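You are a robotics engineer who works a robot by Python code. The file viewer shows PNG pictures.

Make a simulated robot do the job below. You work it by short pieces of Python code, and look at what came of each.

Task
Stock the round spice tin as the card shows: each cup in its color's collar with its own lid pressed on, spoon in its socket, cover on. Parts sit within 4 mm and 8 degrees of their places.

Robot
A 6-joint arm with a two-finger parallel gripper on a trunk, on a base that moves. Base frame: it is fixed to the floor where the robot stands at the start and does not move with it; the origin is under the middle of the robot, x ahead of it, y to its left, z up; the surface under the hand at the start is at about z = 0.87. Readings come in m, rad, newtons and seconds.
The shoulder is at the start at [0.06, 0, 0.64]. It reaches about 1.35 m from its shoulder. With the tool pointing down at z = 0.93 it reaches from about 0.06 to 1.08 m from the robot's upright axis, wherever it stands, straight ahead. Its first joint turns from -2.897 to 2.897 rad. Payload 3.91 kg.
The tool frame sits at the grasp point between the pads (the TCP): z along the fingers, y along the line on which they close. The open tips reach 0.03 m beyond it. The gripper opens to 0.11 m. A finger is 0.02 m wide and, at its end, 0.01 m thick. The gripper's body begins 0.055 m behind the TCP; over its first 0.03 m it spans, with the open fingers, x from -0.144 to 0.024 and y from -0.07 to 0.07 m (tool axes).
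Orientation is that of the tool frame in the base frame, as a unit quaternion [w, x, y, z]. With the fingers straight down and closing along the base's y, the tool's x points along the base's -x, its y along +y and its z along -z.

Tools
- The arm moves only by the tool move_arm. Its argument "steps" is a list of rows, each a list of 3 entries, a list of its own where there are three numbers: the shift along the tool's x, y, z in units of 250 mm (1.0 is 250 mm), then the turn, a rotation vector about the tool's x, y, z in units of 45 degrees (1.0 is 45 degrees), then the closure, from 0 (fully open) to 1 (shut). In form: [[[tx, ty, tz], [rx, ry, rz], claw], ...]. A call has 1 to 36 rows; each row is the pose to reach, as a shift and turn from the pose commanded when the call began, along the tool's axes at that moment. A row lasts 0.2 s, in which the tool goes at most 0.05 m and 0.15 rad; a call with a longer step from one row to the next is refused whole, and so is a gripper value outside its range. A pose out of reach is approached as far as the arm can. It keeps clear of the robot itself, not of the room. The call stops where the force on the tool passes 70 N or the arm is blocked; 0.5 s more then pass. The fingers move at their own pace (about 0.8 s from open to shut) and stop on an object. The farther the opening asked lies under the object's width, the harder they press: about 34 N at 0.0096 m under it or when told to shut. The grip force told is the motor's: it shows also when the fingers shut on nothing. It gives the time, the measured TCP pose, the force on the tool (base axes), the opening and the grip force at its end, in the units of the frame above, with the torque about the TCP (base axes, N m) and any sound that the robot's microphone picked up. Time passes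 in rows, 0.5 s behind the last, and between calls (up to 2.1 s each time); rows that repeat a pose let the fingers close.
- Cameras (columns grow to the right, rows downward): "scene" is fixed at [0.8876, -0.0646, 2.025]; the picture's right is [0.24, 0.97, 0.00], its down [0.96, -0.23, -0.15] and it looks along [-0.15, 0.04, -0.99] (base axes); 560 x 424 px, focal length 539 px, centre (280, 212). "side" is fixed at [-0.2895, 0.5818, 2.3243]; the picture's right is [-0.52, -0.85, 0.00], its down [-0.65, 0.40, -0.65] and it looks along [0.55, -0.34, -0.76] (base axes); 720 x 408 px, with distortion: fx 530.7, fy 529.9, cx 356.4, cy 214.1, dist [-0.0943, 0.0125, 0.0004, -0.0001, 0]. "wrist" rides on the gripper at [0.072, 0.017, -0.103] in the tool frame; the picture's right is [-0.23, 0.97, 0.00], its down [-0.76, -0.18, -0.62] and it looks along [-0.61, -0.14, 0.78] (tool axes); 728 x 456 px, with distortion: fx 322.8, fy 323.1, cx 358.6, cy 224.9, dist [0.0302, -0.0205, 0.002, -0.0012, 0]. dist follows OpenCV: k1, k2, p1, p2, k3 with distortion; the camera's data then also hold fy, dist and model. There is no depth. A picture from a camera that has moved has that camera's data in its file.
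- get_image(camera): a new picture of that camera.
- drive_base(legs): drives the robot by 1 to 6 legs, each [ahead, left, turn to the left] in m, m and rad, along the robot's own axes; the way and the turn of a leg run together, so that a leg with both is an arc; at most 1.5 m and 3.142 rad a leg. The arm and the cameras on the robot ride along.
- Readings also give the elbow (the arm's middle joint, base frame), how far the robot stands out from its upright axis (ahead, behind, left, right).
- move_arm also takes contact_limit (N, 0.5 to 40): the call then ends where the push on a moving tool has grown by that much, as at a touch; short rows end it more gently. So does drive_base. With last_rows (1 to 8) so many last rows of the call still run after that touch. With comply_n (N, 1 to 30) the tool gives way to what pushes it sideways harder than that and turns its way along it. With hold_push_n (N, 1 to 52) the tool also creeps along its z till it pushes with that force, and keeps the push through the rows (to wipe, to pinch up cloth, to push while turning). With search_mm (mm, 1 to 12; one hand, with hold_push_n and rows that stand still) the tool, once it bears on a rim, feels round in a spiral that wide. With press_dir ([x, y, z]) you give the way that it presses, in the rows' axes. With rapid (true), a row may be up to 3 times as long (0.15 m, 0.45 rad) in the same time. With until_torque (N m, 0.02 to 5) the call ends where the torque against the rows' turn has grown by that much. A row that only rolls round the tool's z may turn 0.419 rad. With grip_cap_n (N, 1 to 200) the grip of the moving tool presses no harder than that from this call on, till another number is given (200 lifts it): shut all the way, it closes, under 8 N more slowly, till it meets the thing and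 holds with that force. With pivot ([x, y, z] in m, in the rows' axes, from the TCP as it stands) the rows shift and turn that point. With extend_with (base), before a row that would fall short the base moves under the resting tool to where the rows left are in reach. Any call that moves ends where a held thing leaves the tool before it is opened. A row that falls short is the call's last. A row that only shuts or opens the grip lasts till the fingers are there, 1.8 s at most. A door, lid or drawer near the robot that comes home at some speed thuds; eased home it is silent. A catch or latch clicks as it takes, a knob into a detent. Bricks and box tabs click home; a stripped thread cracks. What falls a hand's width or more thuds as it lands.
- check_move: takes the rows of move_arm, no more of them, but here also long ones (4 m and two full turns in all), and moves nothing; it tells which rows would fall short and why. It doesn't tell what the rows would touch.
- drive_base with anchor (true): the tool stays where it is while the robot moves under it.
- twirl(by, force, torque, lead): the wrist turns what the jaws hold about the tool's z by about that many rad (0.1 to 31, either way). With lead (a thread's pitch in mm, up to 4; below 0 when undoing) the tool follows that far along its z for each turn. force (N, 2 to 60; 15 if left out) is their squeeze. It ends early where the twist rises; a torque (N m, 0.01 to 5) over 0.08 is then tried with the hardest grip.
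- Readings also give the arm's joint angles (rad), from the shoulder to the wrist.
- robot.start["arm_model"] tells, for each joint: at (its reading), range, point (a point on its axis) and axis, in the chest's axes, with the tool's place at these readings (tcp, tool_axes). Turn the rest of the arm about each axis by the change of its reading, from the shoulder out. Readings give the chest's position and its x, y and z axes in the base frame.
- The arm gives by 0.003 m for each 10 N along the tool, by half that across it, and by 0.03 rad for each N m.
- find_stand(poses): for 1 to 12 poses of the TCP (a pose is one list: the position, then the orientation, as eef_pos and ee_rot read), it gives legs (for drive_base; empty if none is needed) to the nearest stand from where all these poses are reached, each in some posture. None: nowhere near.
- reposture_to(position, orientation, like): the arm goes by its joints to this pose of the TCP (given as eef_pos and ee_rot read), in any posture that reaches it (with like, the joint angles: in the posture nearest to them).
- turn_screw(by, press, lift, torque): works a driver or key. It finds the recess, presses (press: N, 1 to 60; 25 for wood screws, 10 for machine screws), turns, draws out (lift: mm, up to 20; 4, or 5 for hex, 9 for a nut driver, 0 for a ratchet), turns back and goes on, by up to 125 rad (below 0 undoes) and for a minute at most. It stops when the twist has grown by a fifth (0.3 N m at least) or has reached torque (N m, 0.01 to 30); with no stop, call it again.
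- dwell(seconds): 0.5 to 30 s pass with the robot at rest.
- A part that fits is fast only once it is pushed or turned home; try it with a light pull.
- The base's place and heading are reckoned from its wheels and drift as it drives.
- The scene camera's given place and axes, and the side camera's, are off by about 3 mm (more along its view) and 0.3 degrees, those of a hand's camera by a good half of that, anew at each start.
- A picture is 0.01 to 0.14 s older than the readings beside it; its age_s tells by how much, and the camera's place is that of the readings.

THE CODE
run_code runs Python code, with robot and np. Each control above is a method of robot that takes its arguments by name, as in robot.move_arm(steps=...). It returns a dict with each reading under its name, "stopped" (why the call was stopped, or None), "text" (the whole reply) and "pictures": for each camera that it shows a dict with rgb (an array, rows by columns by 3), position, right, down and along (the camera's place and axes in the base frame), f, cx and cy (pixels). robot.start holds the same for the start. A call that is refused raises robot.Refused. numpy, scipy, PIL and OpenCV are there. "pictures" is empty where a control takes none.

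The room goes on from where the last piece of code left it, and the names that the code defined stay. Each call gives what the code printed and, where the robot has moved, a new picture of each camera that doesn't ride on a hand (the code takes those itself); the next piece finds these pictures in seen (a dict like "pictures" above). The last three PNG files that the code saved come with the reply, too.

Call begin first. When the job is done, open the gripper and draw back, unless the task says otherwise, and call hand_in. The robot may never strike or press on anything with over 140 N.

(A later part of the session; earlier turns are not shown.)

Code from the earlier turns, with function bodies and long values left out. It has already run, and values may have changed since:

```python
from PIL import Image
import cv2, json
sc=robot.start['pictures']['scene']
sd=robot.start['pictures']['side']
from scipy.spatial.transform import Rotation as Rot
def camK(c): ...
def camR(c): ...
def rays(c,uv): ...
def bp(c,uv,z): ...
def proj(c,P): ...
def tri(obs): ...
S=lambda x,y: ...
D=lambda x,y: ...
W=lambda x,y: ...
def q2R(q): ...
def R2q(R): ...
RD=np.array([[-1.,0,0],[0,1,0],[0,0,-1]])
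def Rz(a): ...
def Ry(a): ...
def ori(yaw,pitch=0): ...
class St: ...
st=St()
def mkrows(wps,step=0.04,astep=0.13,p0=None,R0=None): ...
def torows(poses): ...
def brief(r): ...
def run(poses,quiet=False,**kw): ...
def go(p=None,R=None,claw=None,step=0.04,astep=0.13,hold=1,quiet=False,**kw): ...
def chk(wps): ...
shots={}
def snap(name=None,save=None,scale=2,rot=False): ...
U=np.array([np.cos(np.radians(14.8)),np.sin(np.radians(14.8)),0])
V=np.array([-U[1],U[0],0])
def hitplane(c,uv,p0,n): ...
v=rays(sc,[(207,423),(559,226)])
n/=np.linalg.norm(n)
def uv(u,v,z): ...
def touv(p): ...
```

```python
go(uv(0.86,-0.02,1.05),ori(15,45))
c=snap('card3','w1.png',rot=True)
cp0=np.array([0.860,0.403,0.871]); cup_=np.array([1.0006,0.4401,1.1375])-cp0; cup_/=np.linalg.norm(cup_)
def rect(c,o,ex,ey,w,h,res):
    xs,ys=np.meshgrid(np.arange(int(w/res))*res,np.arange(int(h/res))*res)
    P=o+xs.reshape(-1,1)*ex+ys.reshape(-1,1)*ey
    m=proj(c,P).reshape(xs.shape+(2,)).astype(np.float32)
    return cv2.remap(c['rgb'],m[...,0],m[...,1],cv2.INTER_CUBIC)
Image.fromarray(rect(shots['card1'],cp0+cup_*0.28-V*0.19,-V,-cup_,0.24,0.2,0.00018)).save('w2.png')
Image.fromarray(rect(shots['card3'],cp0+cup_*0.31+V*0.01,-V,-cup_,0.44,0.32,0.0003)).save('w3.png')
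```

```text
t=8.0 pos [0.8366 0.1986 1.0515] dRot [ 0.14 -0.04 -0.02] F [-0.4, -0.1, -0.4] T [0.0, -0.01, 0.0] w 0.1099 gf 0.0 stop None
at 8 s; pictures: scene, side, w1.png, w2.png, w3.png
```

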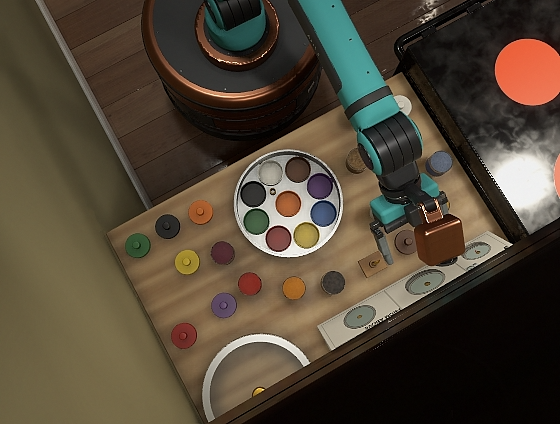

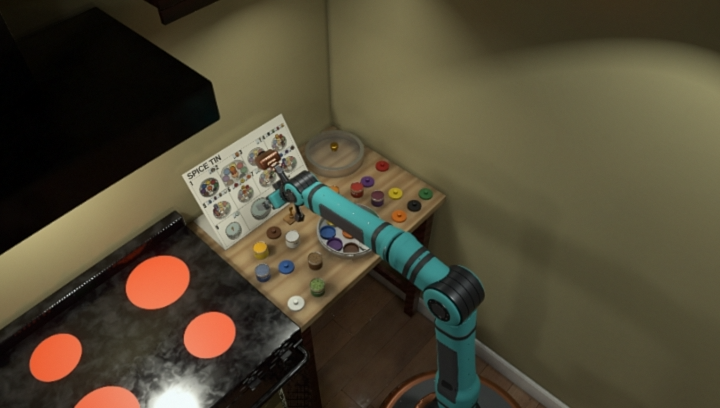

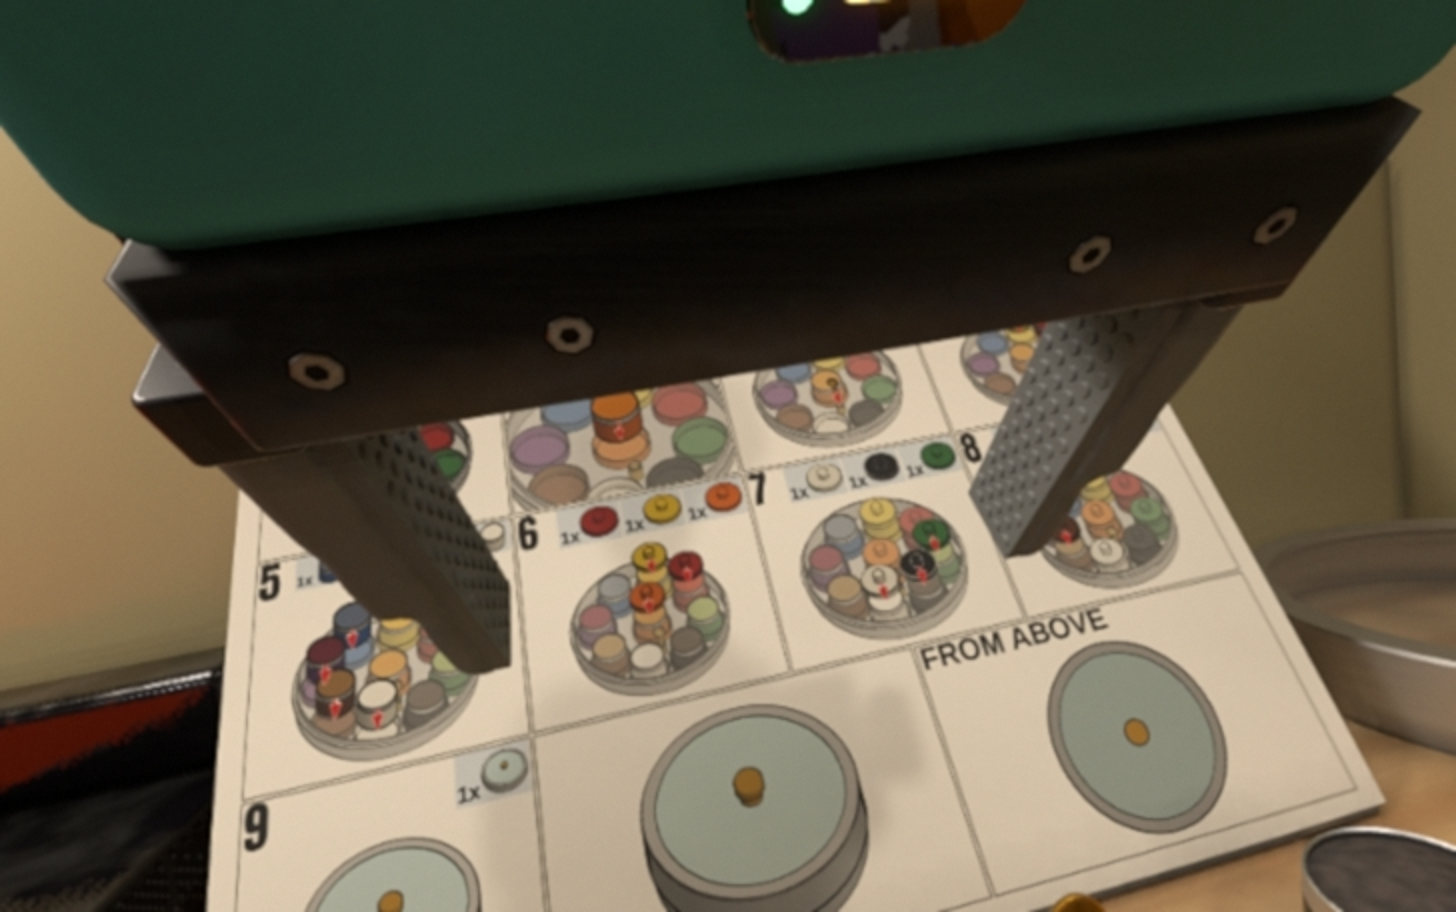

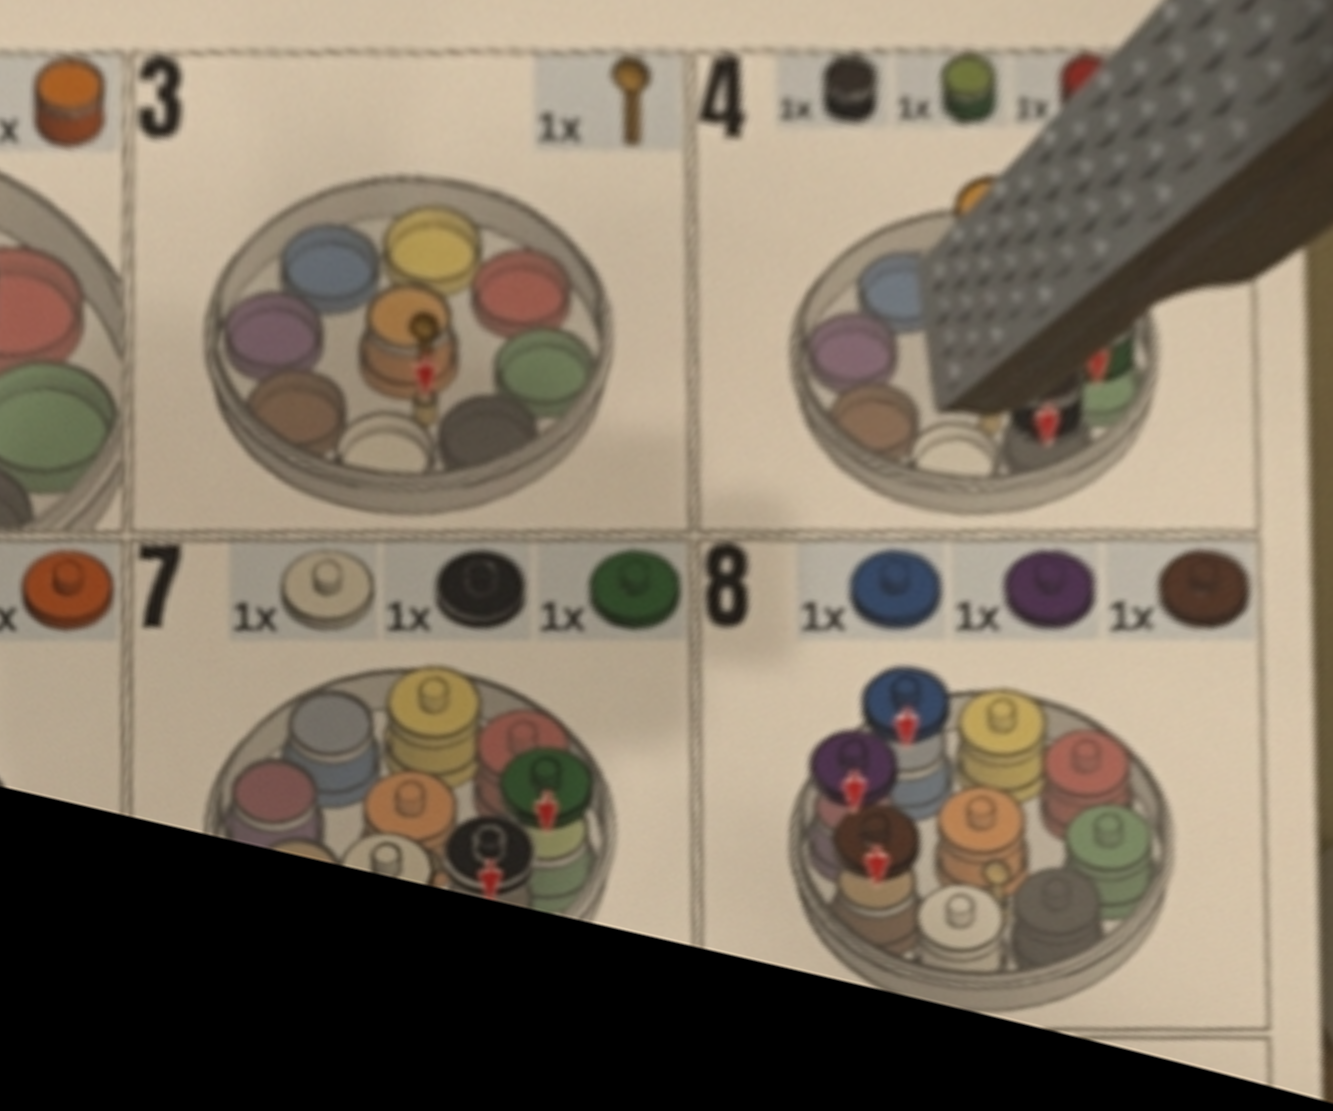

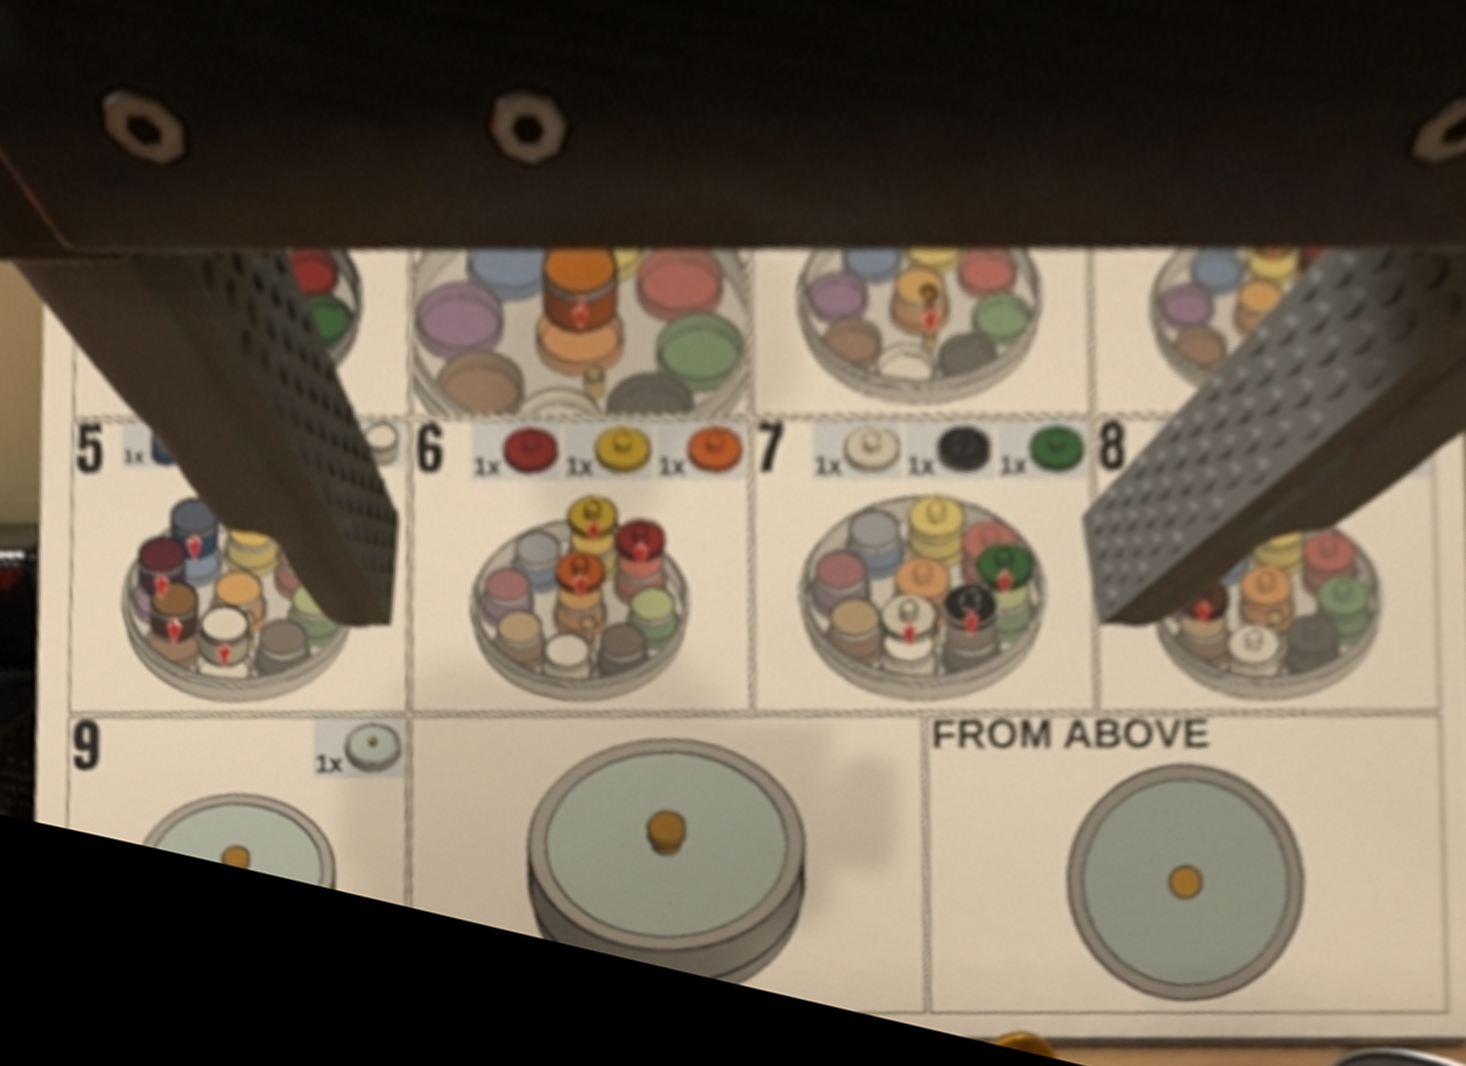

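```python
print('spoon',touv(bp(sc,S(990,680),0.875)),'tin',touv(np.array([0.7,0,0.87])))
go(uv(0.80,-0.08,1.00),ori(15,35))
c=snap('sp0','w1.png',rot=True)
go(uv(0.62,-0.18,1.04),ori(15,15))
c=snap('tin0','w2.png',rot=True)
go(uv(0.66,-0.18,1.02),ori(15,0))
c=snap('tin1','w3.png',rot=True)
```

```text
spoon [ 0.8772 -0.0849  0.875 ] tin [ 0.6768 -0.1788  0.87  ]
t=9.7 pos [0.7924 0.1262 1.0002] dRot [ 0.19 -0.09  0.12] F [0.6, -0.4, 1.2] T [-0.02, 0.01, -0.03] w 0.1099 gf 0.1 stop None
t=11.5 pos [ 0.6469 -0.014   1.0409] dRot [ 0.09 -0.05  0.19] F [0.8, -0.8, -0.1] T [0.01, -0.05, -0.01] w 0.1099 gf 0.1 stop None
t=12.9 pos [ 0.6831 -0.0053  1.0214] dRot [-0.11 -0.01  0.29] F [0.1, 0.9, 1.0] T [-0.03, 0.03, 0.0] w 0.1099 gf 0.0 stop None
at 13 s; pictures: scene, side, w1.png, w2.png, w3.png
```

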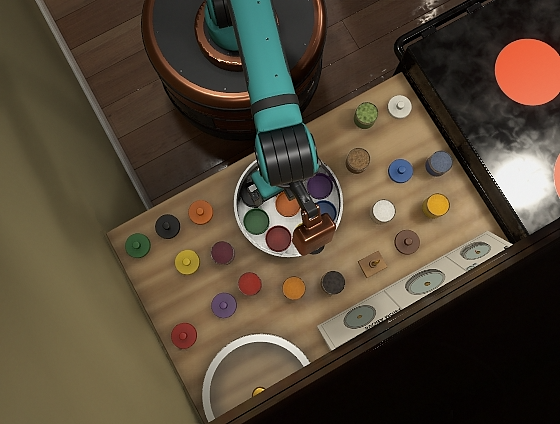

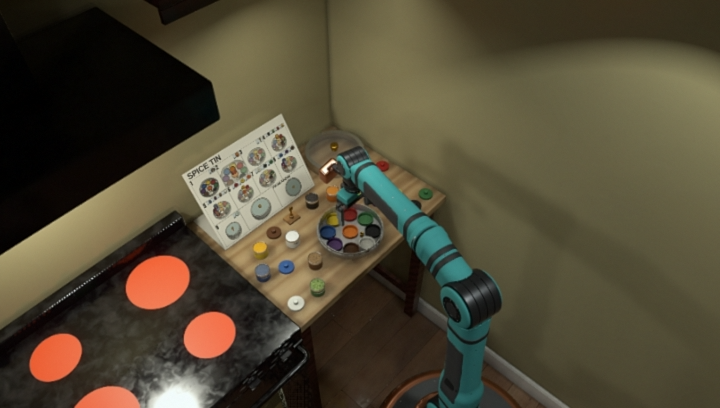

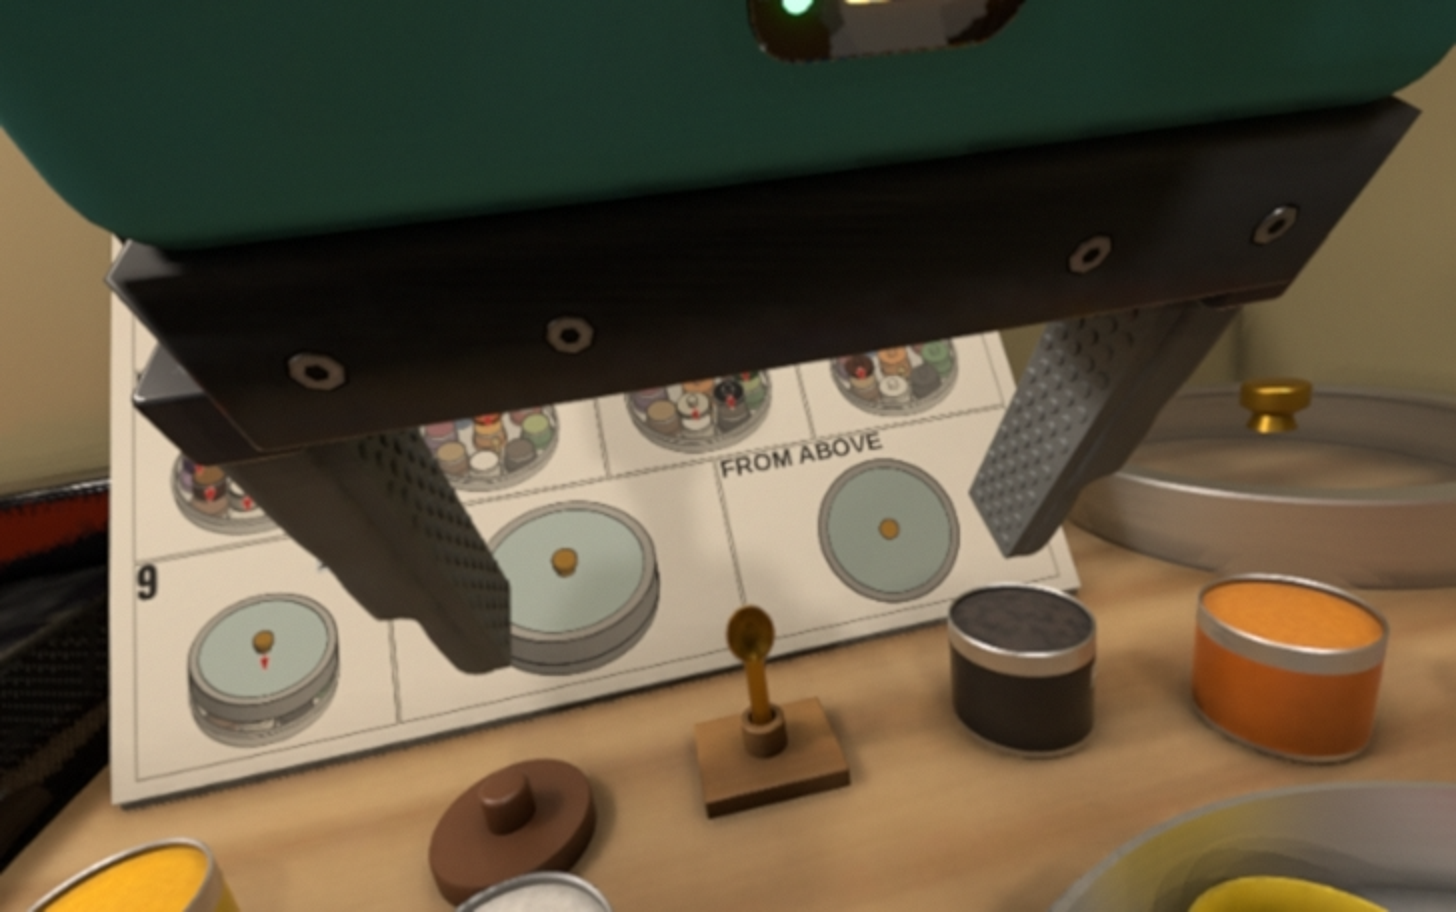

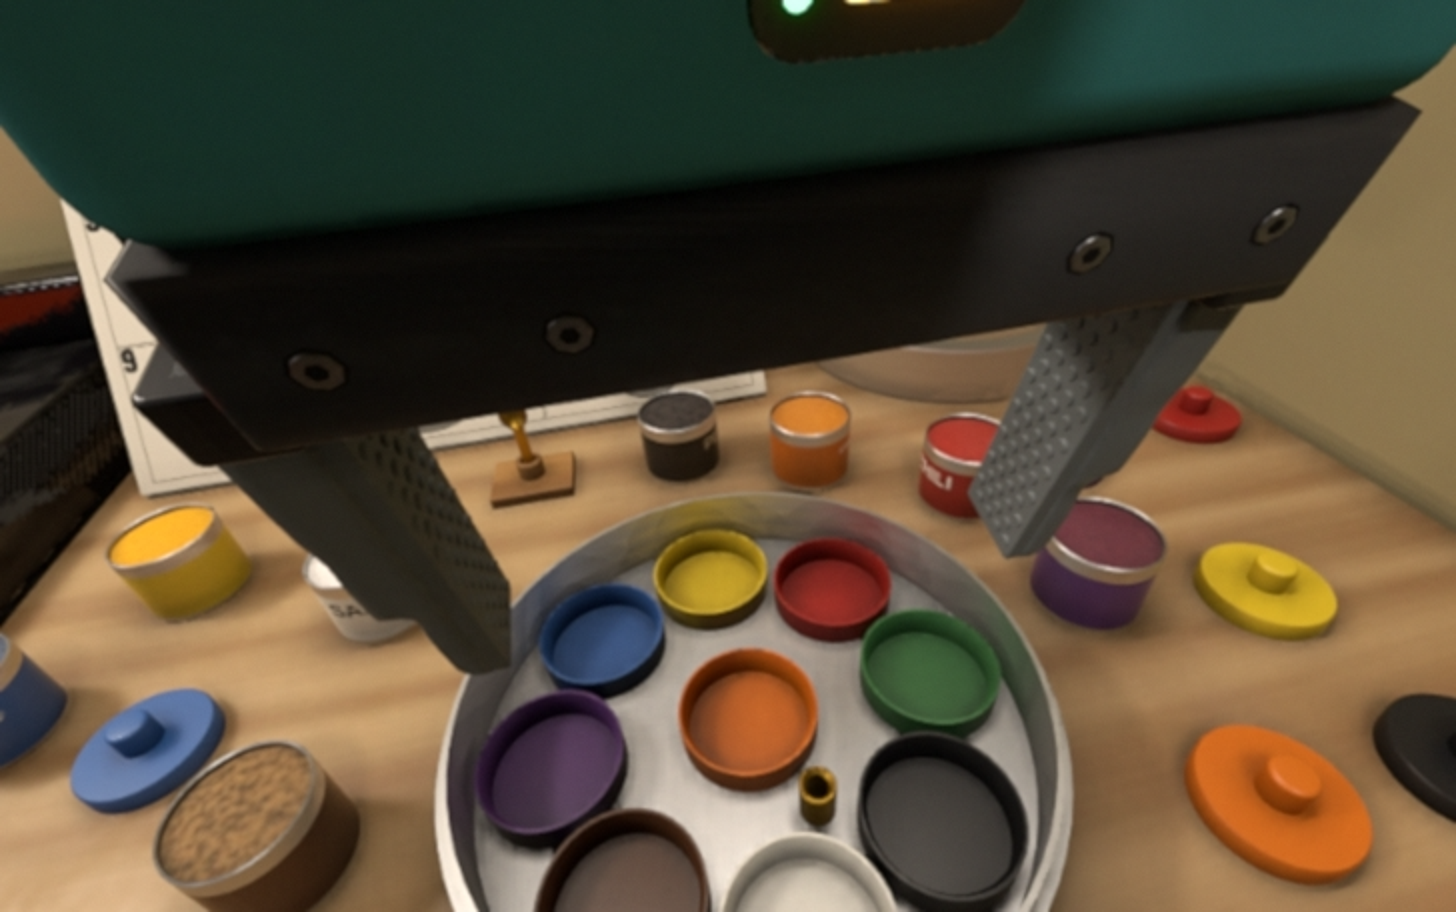

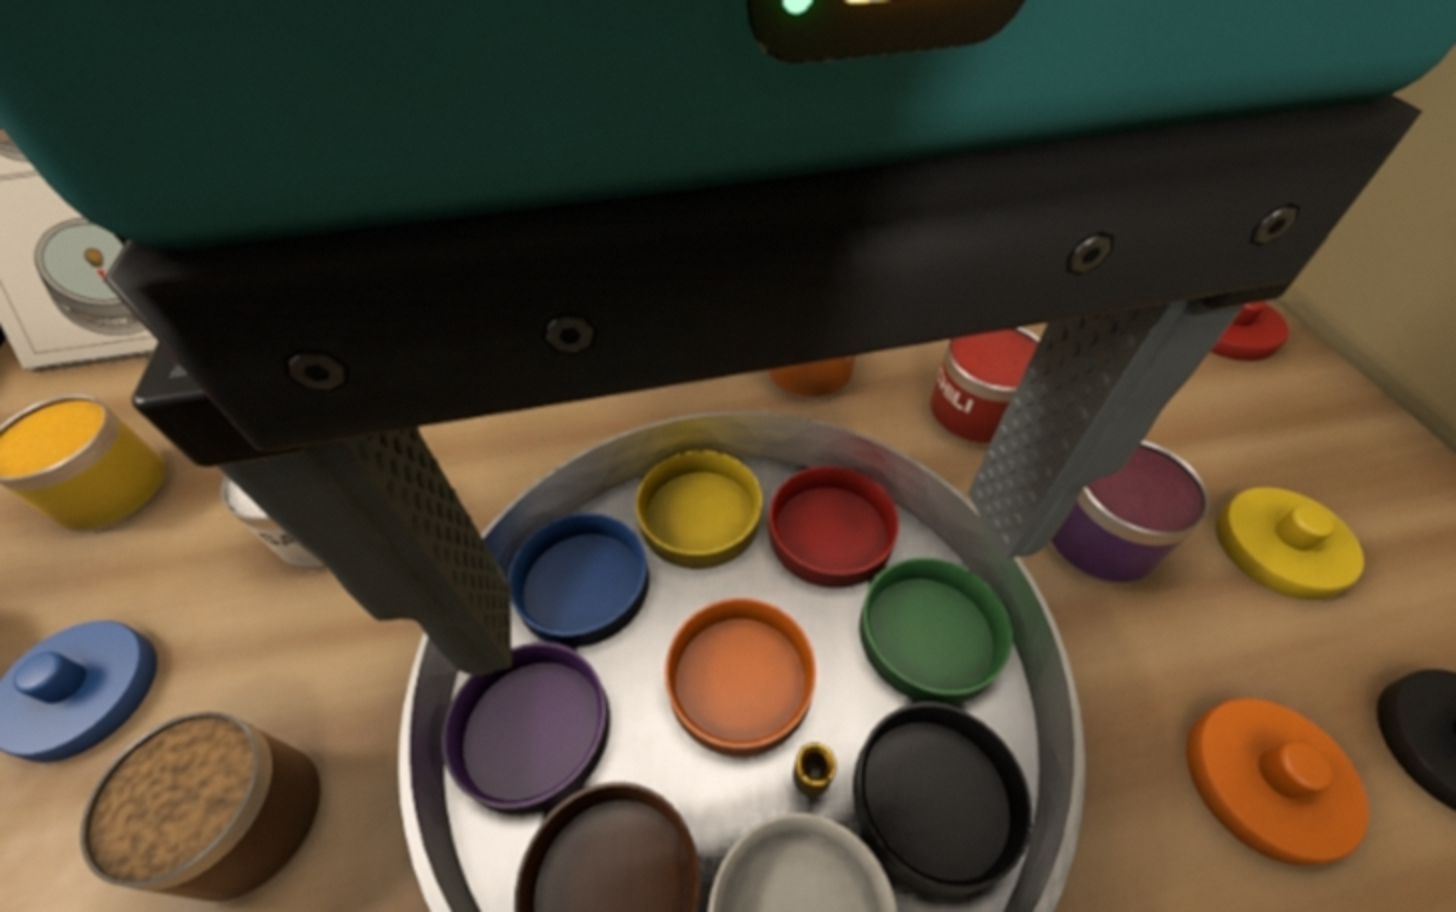

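```python
ims=[]
for i,yw in enumerate([60,105,150,15,-30,-75,-120,-160]):
    d=Rz(yw)@np.array([1,0,0])
    go(np.array([0.70,0.0,1.03])-0.045*d,ori(yw,0),hold=2)
    c=snap('cal%d'%i); ims.append(c['rgb'])
    print(c['position'],c['R'].T@(c['position']-c['tcp']),Rot.from_matrix(c['R'].T@camR(c)).as_rotvec())
Image.fromarray(np.vstack([np.hstack([im[:300] for im in ims[i:i+2]]) for i in range(0,8,2)])).save('w1.png')
```

```text
t=14.7 pos [ 0.6762 -0.0385  1.0299] dRot [-0.16  0.04  0.  ] F [0.1, 0.2, 0.9] T [-0.01, -0.04, 0.01] w 0.1099 gf 0.0 stop None
[ 0.6258 -0.0928  1.1335] [ 0.0725  0.0164 -0.1034] [-0.4782 -0.6033  1.724 ]
t=16.6 pos [ 0.7103 -0.0434  1.0306] dRot [-0.02  0.16 -0.05] F [0.4, 0.0, -0.4] T [-0.04, -0.02, -0.01] w 0.1099 gf 0.1 stop None
[ 0.7134 -0.1191  1.1355] [ 0.0739  0.0168 -0.1049] [-0.4763 -0.6015  1.7239]
t=18.6 pos [ 0.738  -0.0221  1.0301] dRot [-0.2  -0.3   0.09] F [0.7, -0.6, 0.7] T [-0.02, 0.01, 0.02] w 0.1099 gf 0.2 stop None
[ 0.7913 -0.0723  1.1355] [ 0.0719  0.017  -0.1049] [-0.4813 -0.6031  1.7239]
t=22.9 pos [ 0.6559 -0.0113  1.0311] dRot [ 0.1   0.13 -0.07] F [1.1, -0.1, -0.3] T [0.0, -0.04, 0.03] w 0.1099 gf 0.1 stop None
[ 0.5822 -0.0119  1.1349] [ 0.0715  0.0186 -0.1036] [-0.4749 -0.6014  1.724 ]
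t=25.1 pos [0.6607 0.0226 1.0293] dRot [-0.02  0.36  0.2 ] F [0.8, 0.0, 0.5] T [-0.01, 0.01, -0.02] w 0.1099 gf 0.0 stop None
[0.6063 0.0736 1.1349] [ 0.0731  0.0169 -0.1053] [-0.4797 -0.6045  1.7257]
t=26.9 pos [0.6899 0.0443 1.0294] dRot [-0.02  0.16 -0.05] F [0.5, 0.6, -1.1] T [-0.01, 0.01, 0.04] w 0.1099 gf 0.1 stop None
[0.6869 0.1179 1.1348] [ 0.0719  0.0158 -0.1054] [-0.48   -0.6037  1.7212]
t=29.0 pos [0.7215 0.0392 1.0299] dRot [-0.21  0.14  0.16] F [-0.2, -0.6, -0.4] T [0.02, -0.04, 0.0] w 0.1099 gf 0.0 stop None
[0.7732 0.0928 1.1349] [ 0.0717  0.0181 -0.1053] [-0.477  -0.6011  1.7244]
t=30.8 pos [0.7403 0.015  1.0307] dRot [-0.17  0.32 -0.08] F [0.0, -0.2, -0.3] T [-0.01, -0.01, 0.02] w 0.1099 gf 0.2 stop None
[0.8165 0.0252 1.1347] [ 0.0745  0.0165 -0.1045] [-0.4772 -0.5997  1.7228]
at 31 s; pictures: scene, side, w1.png
```

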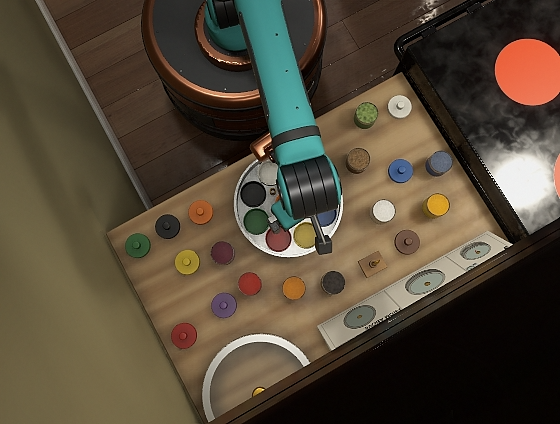

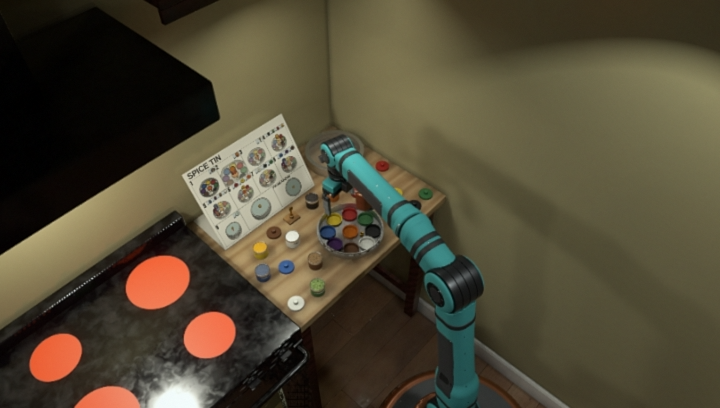

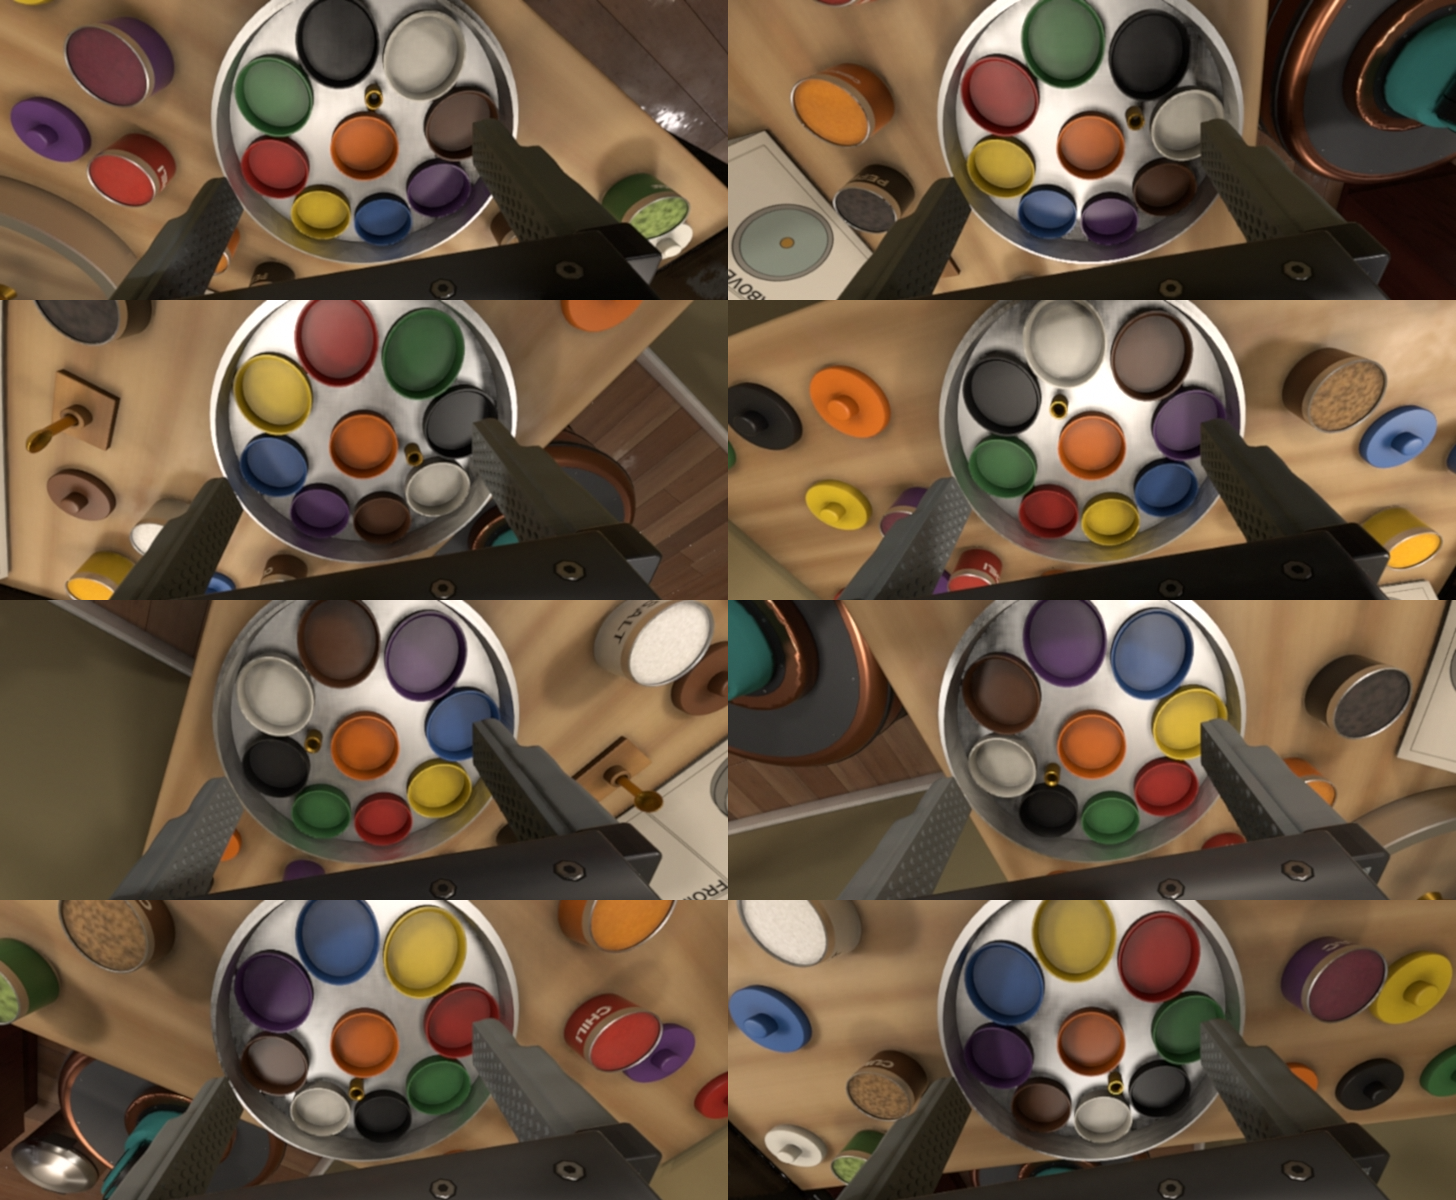

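```python
print('cmd',st.p)
for i in range(3):
    r=robot.dwell(seconds=1.0); st.last=r; c=snap()
    print(r['time_s'],r['eef_pos'],r['ee_rot'],c['position'],c['along'],c['R'].T@(c['position']-c['tcp']), r['force'])
for k in ['card0','card1','card2','card3','sp0','tin0','tin1']:
    c=shots[k]; print(k,c['R'].T@(c['position']-c['tcp']),Rot.from_matrix(c['R'].T@camR(c)).as_rotvec())
for i in range(4):
    go(st.p+[0.005,0,0],hold=3); c=snap(); print(st.p,c['position'],c['along'],c['R'].T@(c['position']-c['tcp']))
```

```text
cmd [0.7423 0.0154 1.03  ]
31.8 [0.7404, 0.0154, 1.0303] [0.001, 0.985, 0.174, -0.003] [0.8167 0.0257 1.1343] [-0.6211 -0.078  -0.7798] [ 0.0746  0.0166 -0.1045] [-0.7, 0.5, 0.8]
32.8 [0.7404, 0.0154, 1.0303] [0.001, 0.985, 0.174, -0.003] [0.8167 0.0257 1.1343] [-0.6211 -0.078  -0.7798] [ 0.0746  0.0166 -0.1045] [0.3, 0.9, 0.1]
33.8 [0.7404, 0.0154, 1.0303] [0.001, 0.985, 0.174, -0.003] [0.8167 0.0257 1.1343] [-0.6211 -0.078  -0.7798] [ 0.0746  0.0166 -0.1045] [0.4, 0.4, 0.6]
card0 [ 0.0706  0.0172 -0.1045] [-0.4788 -0.6047  1.7246]
card1 [ 0.0714  0.0176 -0.1044] [-0.4794 -0.6031  1.7229]
card2 [ 0.0728  0.0193 -0.1034] [-0.4778 -0.6051  1.7251]
card3 [ 0.0711  0.0182 -0.1044] [-0.4788 -0.602   1.7215]
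sp0 [ 0.0709  0.0168 -0.1047] [-0.4779 -0.6021  1.7239]
tin0 [ 0.0717  0.0182 -0.1041] [-0.4762 -0.601   1.7237]
tin1 [ 0.0729  0.0187 -0.102 ] [-0.4783 -0.6045  1.723 ]
t=34.7 pos [0.7467 0.0157 1.0303] dRot [-0.17  0.32  0.04] F [0.7, -0.8, -0.1] T [0.01, 0.0, -0.02] w 0.1099 gf 0.0 stop None
[0.7473 0.0154 1.03  ] [0.821  0.0255 1.1351] [-0.6211 -0.0795 -0.7797] [ 0.0725  0.0163 -0.1052]
t=35.6 pos [0.752  0.0151 1.0306] dRot [-0.17  0.32  0.04] F [0.6, -0.7, -0.5] T [0.0, -0.06, 0.01] w 0.1099 gf 0.0 stop None
[0.7523 0.0154 1.03  ] [0.8258 0.0239 1.1331] [-0.621  -0.0781 -0.7799] [ 0.0717  0.0171 -0.1029]
t=36.5 pos [0.757  0.0157 1.0316] dRot [-0.17  0.32  0.04] F [-0.3, -0.6, -0.1] T [0.01, 0.0, 0.0] w 0.1099 gf 0.0 stop None
[0.7573 0.0154 1.03  ] [0.8307 0.0258 1.1347] [-0.6211 -0.0777 -0.7798] [ 0.0721  0.0159 -0.1035]
t=37.4 pos [0.761  0.015  1.0301] dRot [-0.17  0.32  0.04] F [1.1, 0.4, 0.0] T [-0.03, 0.01, -0.01] w 0.1099 gf 0.0 stop None
[0.7623 0.0154 1.03  ] [0.8356 0.0258 1.1343] [-0.6214 -0.0799 -0.7794] [ 0.0731  0.0155 -0.1046]
at 37 s; pictures: scene, side
```

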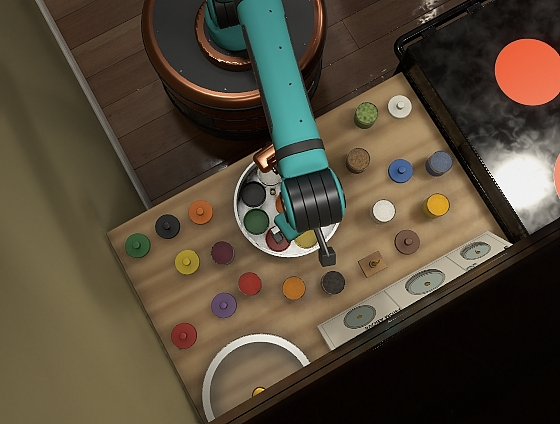

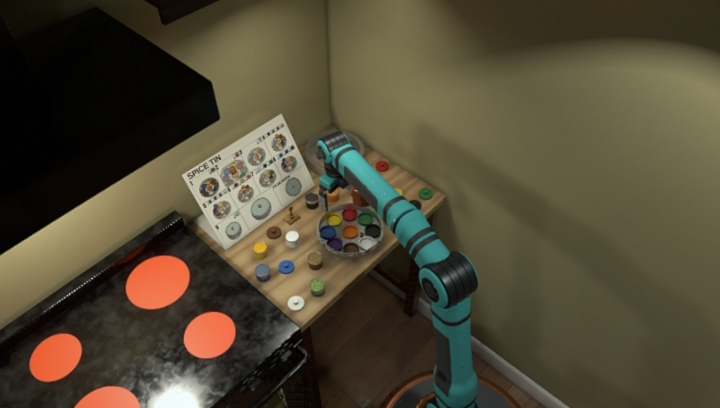

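```python
def top(c,ctr,z,w,res):
    o=np.array([ctr[0]+w/2,ctr[1]+w/2,z])
    return rect(c,o,np.array([0,-1.,0]),np.array([-1.,0,0]),w,w,res)
ims=[top(shots[k],(0.70,0),0.884,0.26,0.00036) for k in ['cal3','cal0','cal2','cal6']]
Image.fromarray(np.vstack([np.hstack(ims[:2]),np.hstack(ims[2:])])).save('w1.png')
Image.fromarray(shots['tin1']['rgb']).crop((180,0,540,260)).resize((1440,1040),Image.BICUBIC).save('w2.png')
colpx=dict(orange=(694,467),white=(632,359),brown=(728,349),purple=(805,405),blue=(817,502),yellow=(758,578),red=(660,590),green=(582,531),black=(571,434),sock=(640,425))
col0={k:bp(sc,S(*v),0.884) for k,v in colpx.items()}
for k,v in col0.items(): d=v-col0['orange']; print(k,v,np.hypot(*d[:2]),np.degrees(np.arctan2(d[1],d[0])))
```

```text
orange [ 0.701  -0.0017  0.884 ] 0.0 0.0
white [ 0.626  -0.0227  0.884 ] 0.07787007750675112 -164.34364867739728
brown [0.6339 0.0365 0.884 ] 0.07715761969841968 150.27716878150048
purple [0.6796 0.0741 0.884 ] 0.0787629340639026 105.75755640861972
blue [0.7399 0.0662 0.884 ] 0.07828546359464479 60.1362893491892
yellow [0.7767 0.0196 0.884 ] 0.0786879972255566 15.76349238520477
red [ 0.7696 -0.04    0.884 ] 0.07861298809124534 -29.109586745351475
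green [ 0.7232 -0.0776  0.884 ] 0.07909885778677432 -73.68041222697177
black [ 0.663  -0.0703  0.884 ] 0.0783899122521848 -118.98645087113401
sock [ 0.6676 -0.0277  0.884 ] 0.042309794977943196 -142.07609150505243
at 37 s; pictures: w1.png, w2.png
```

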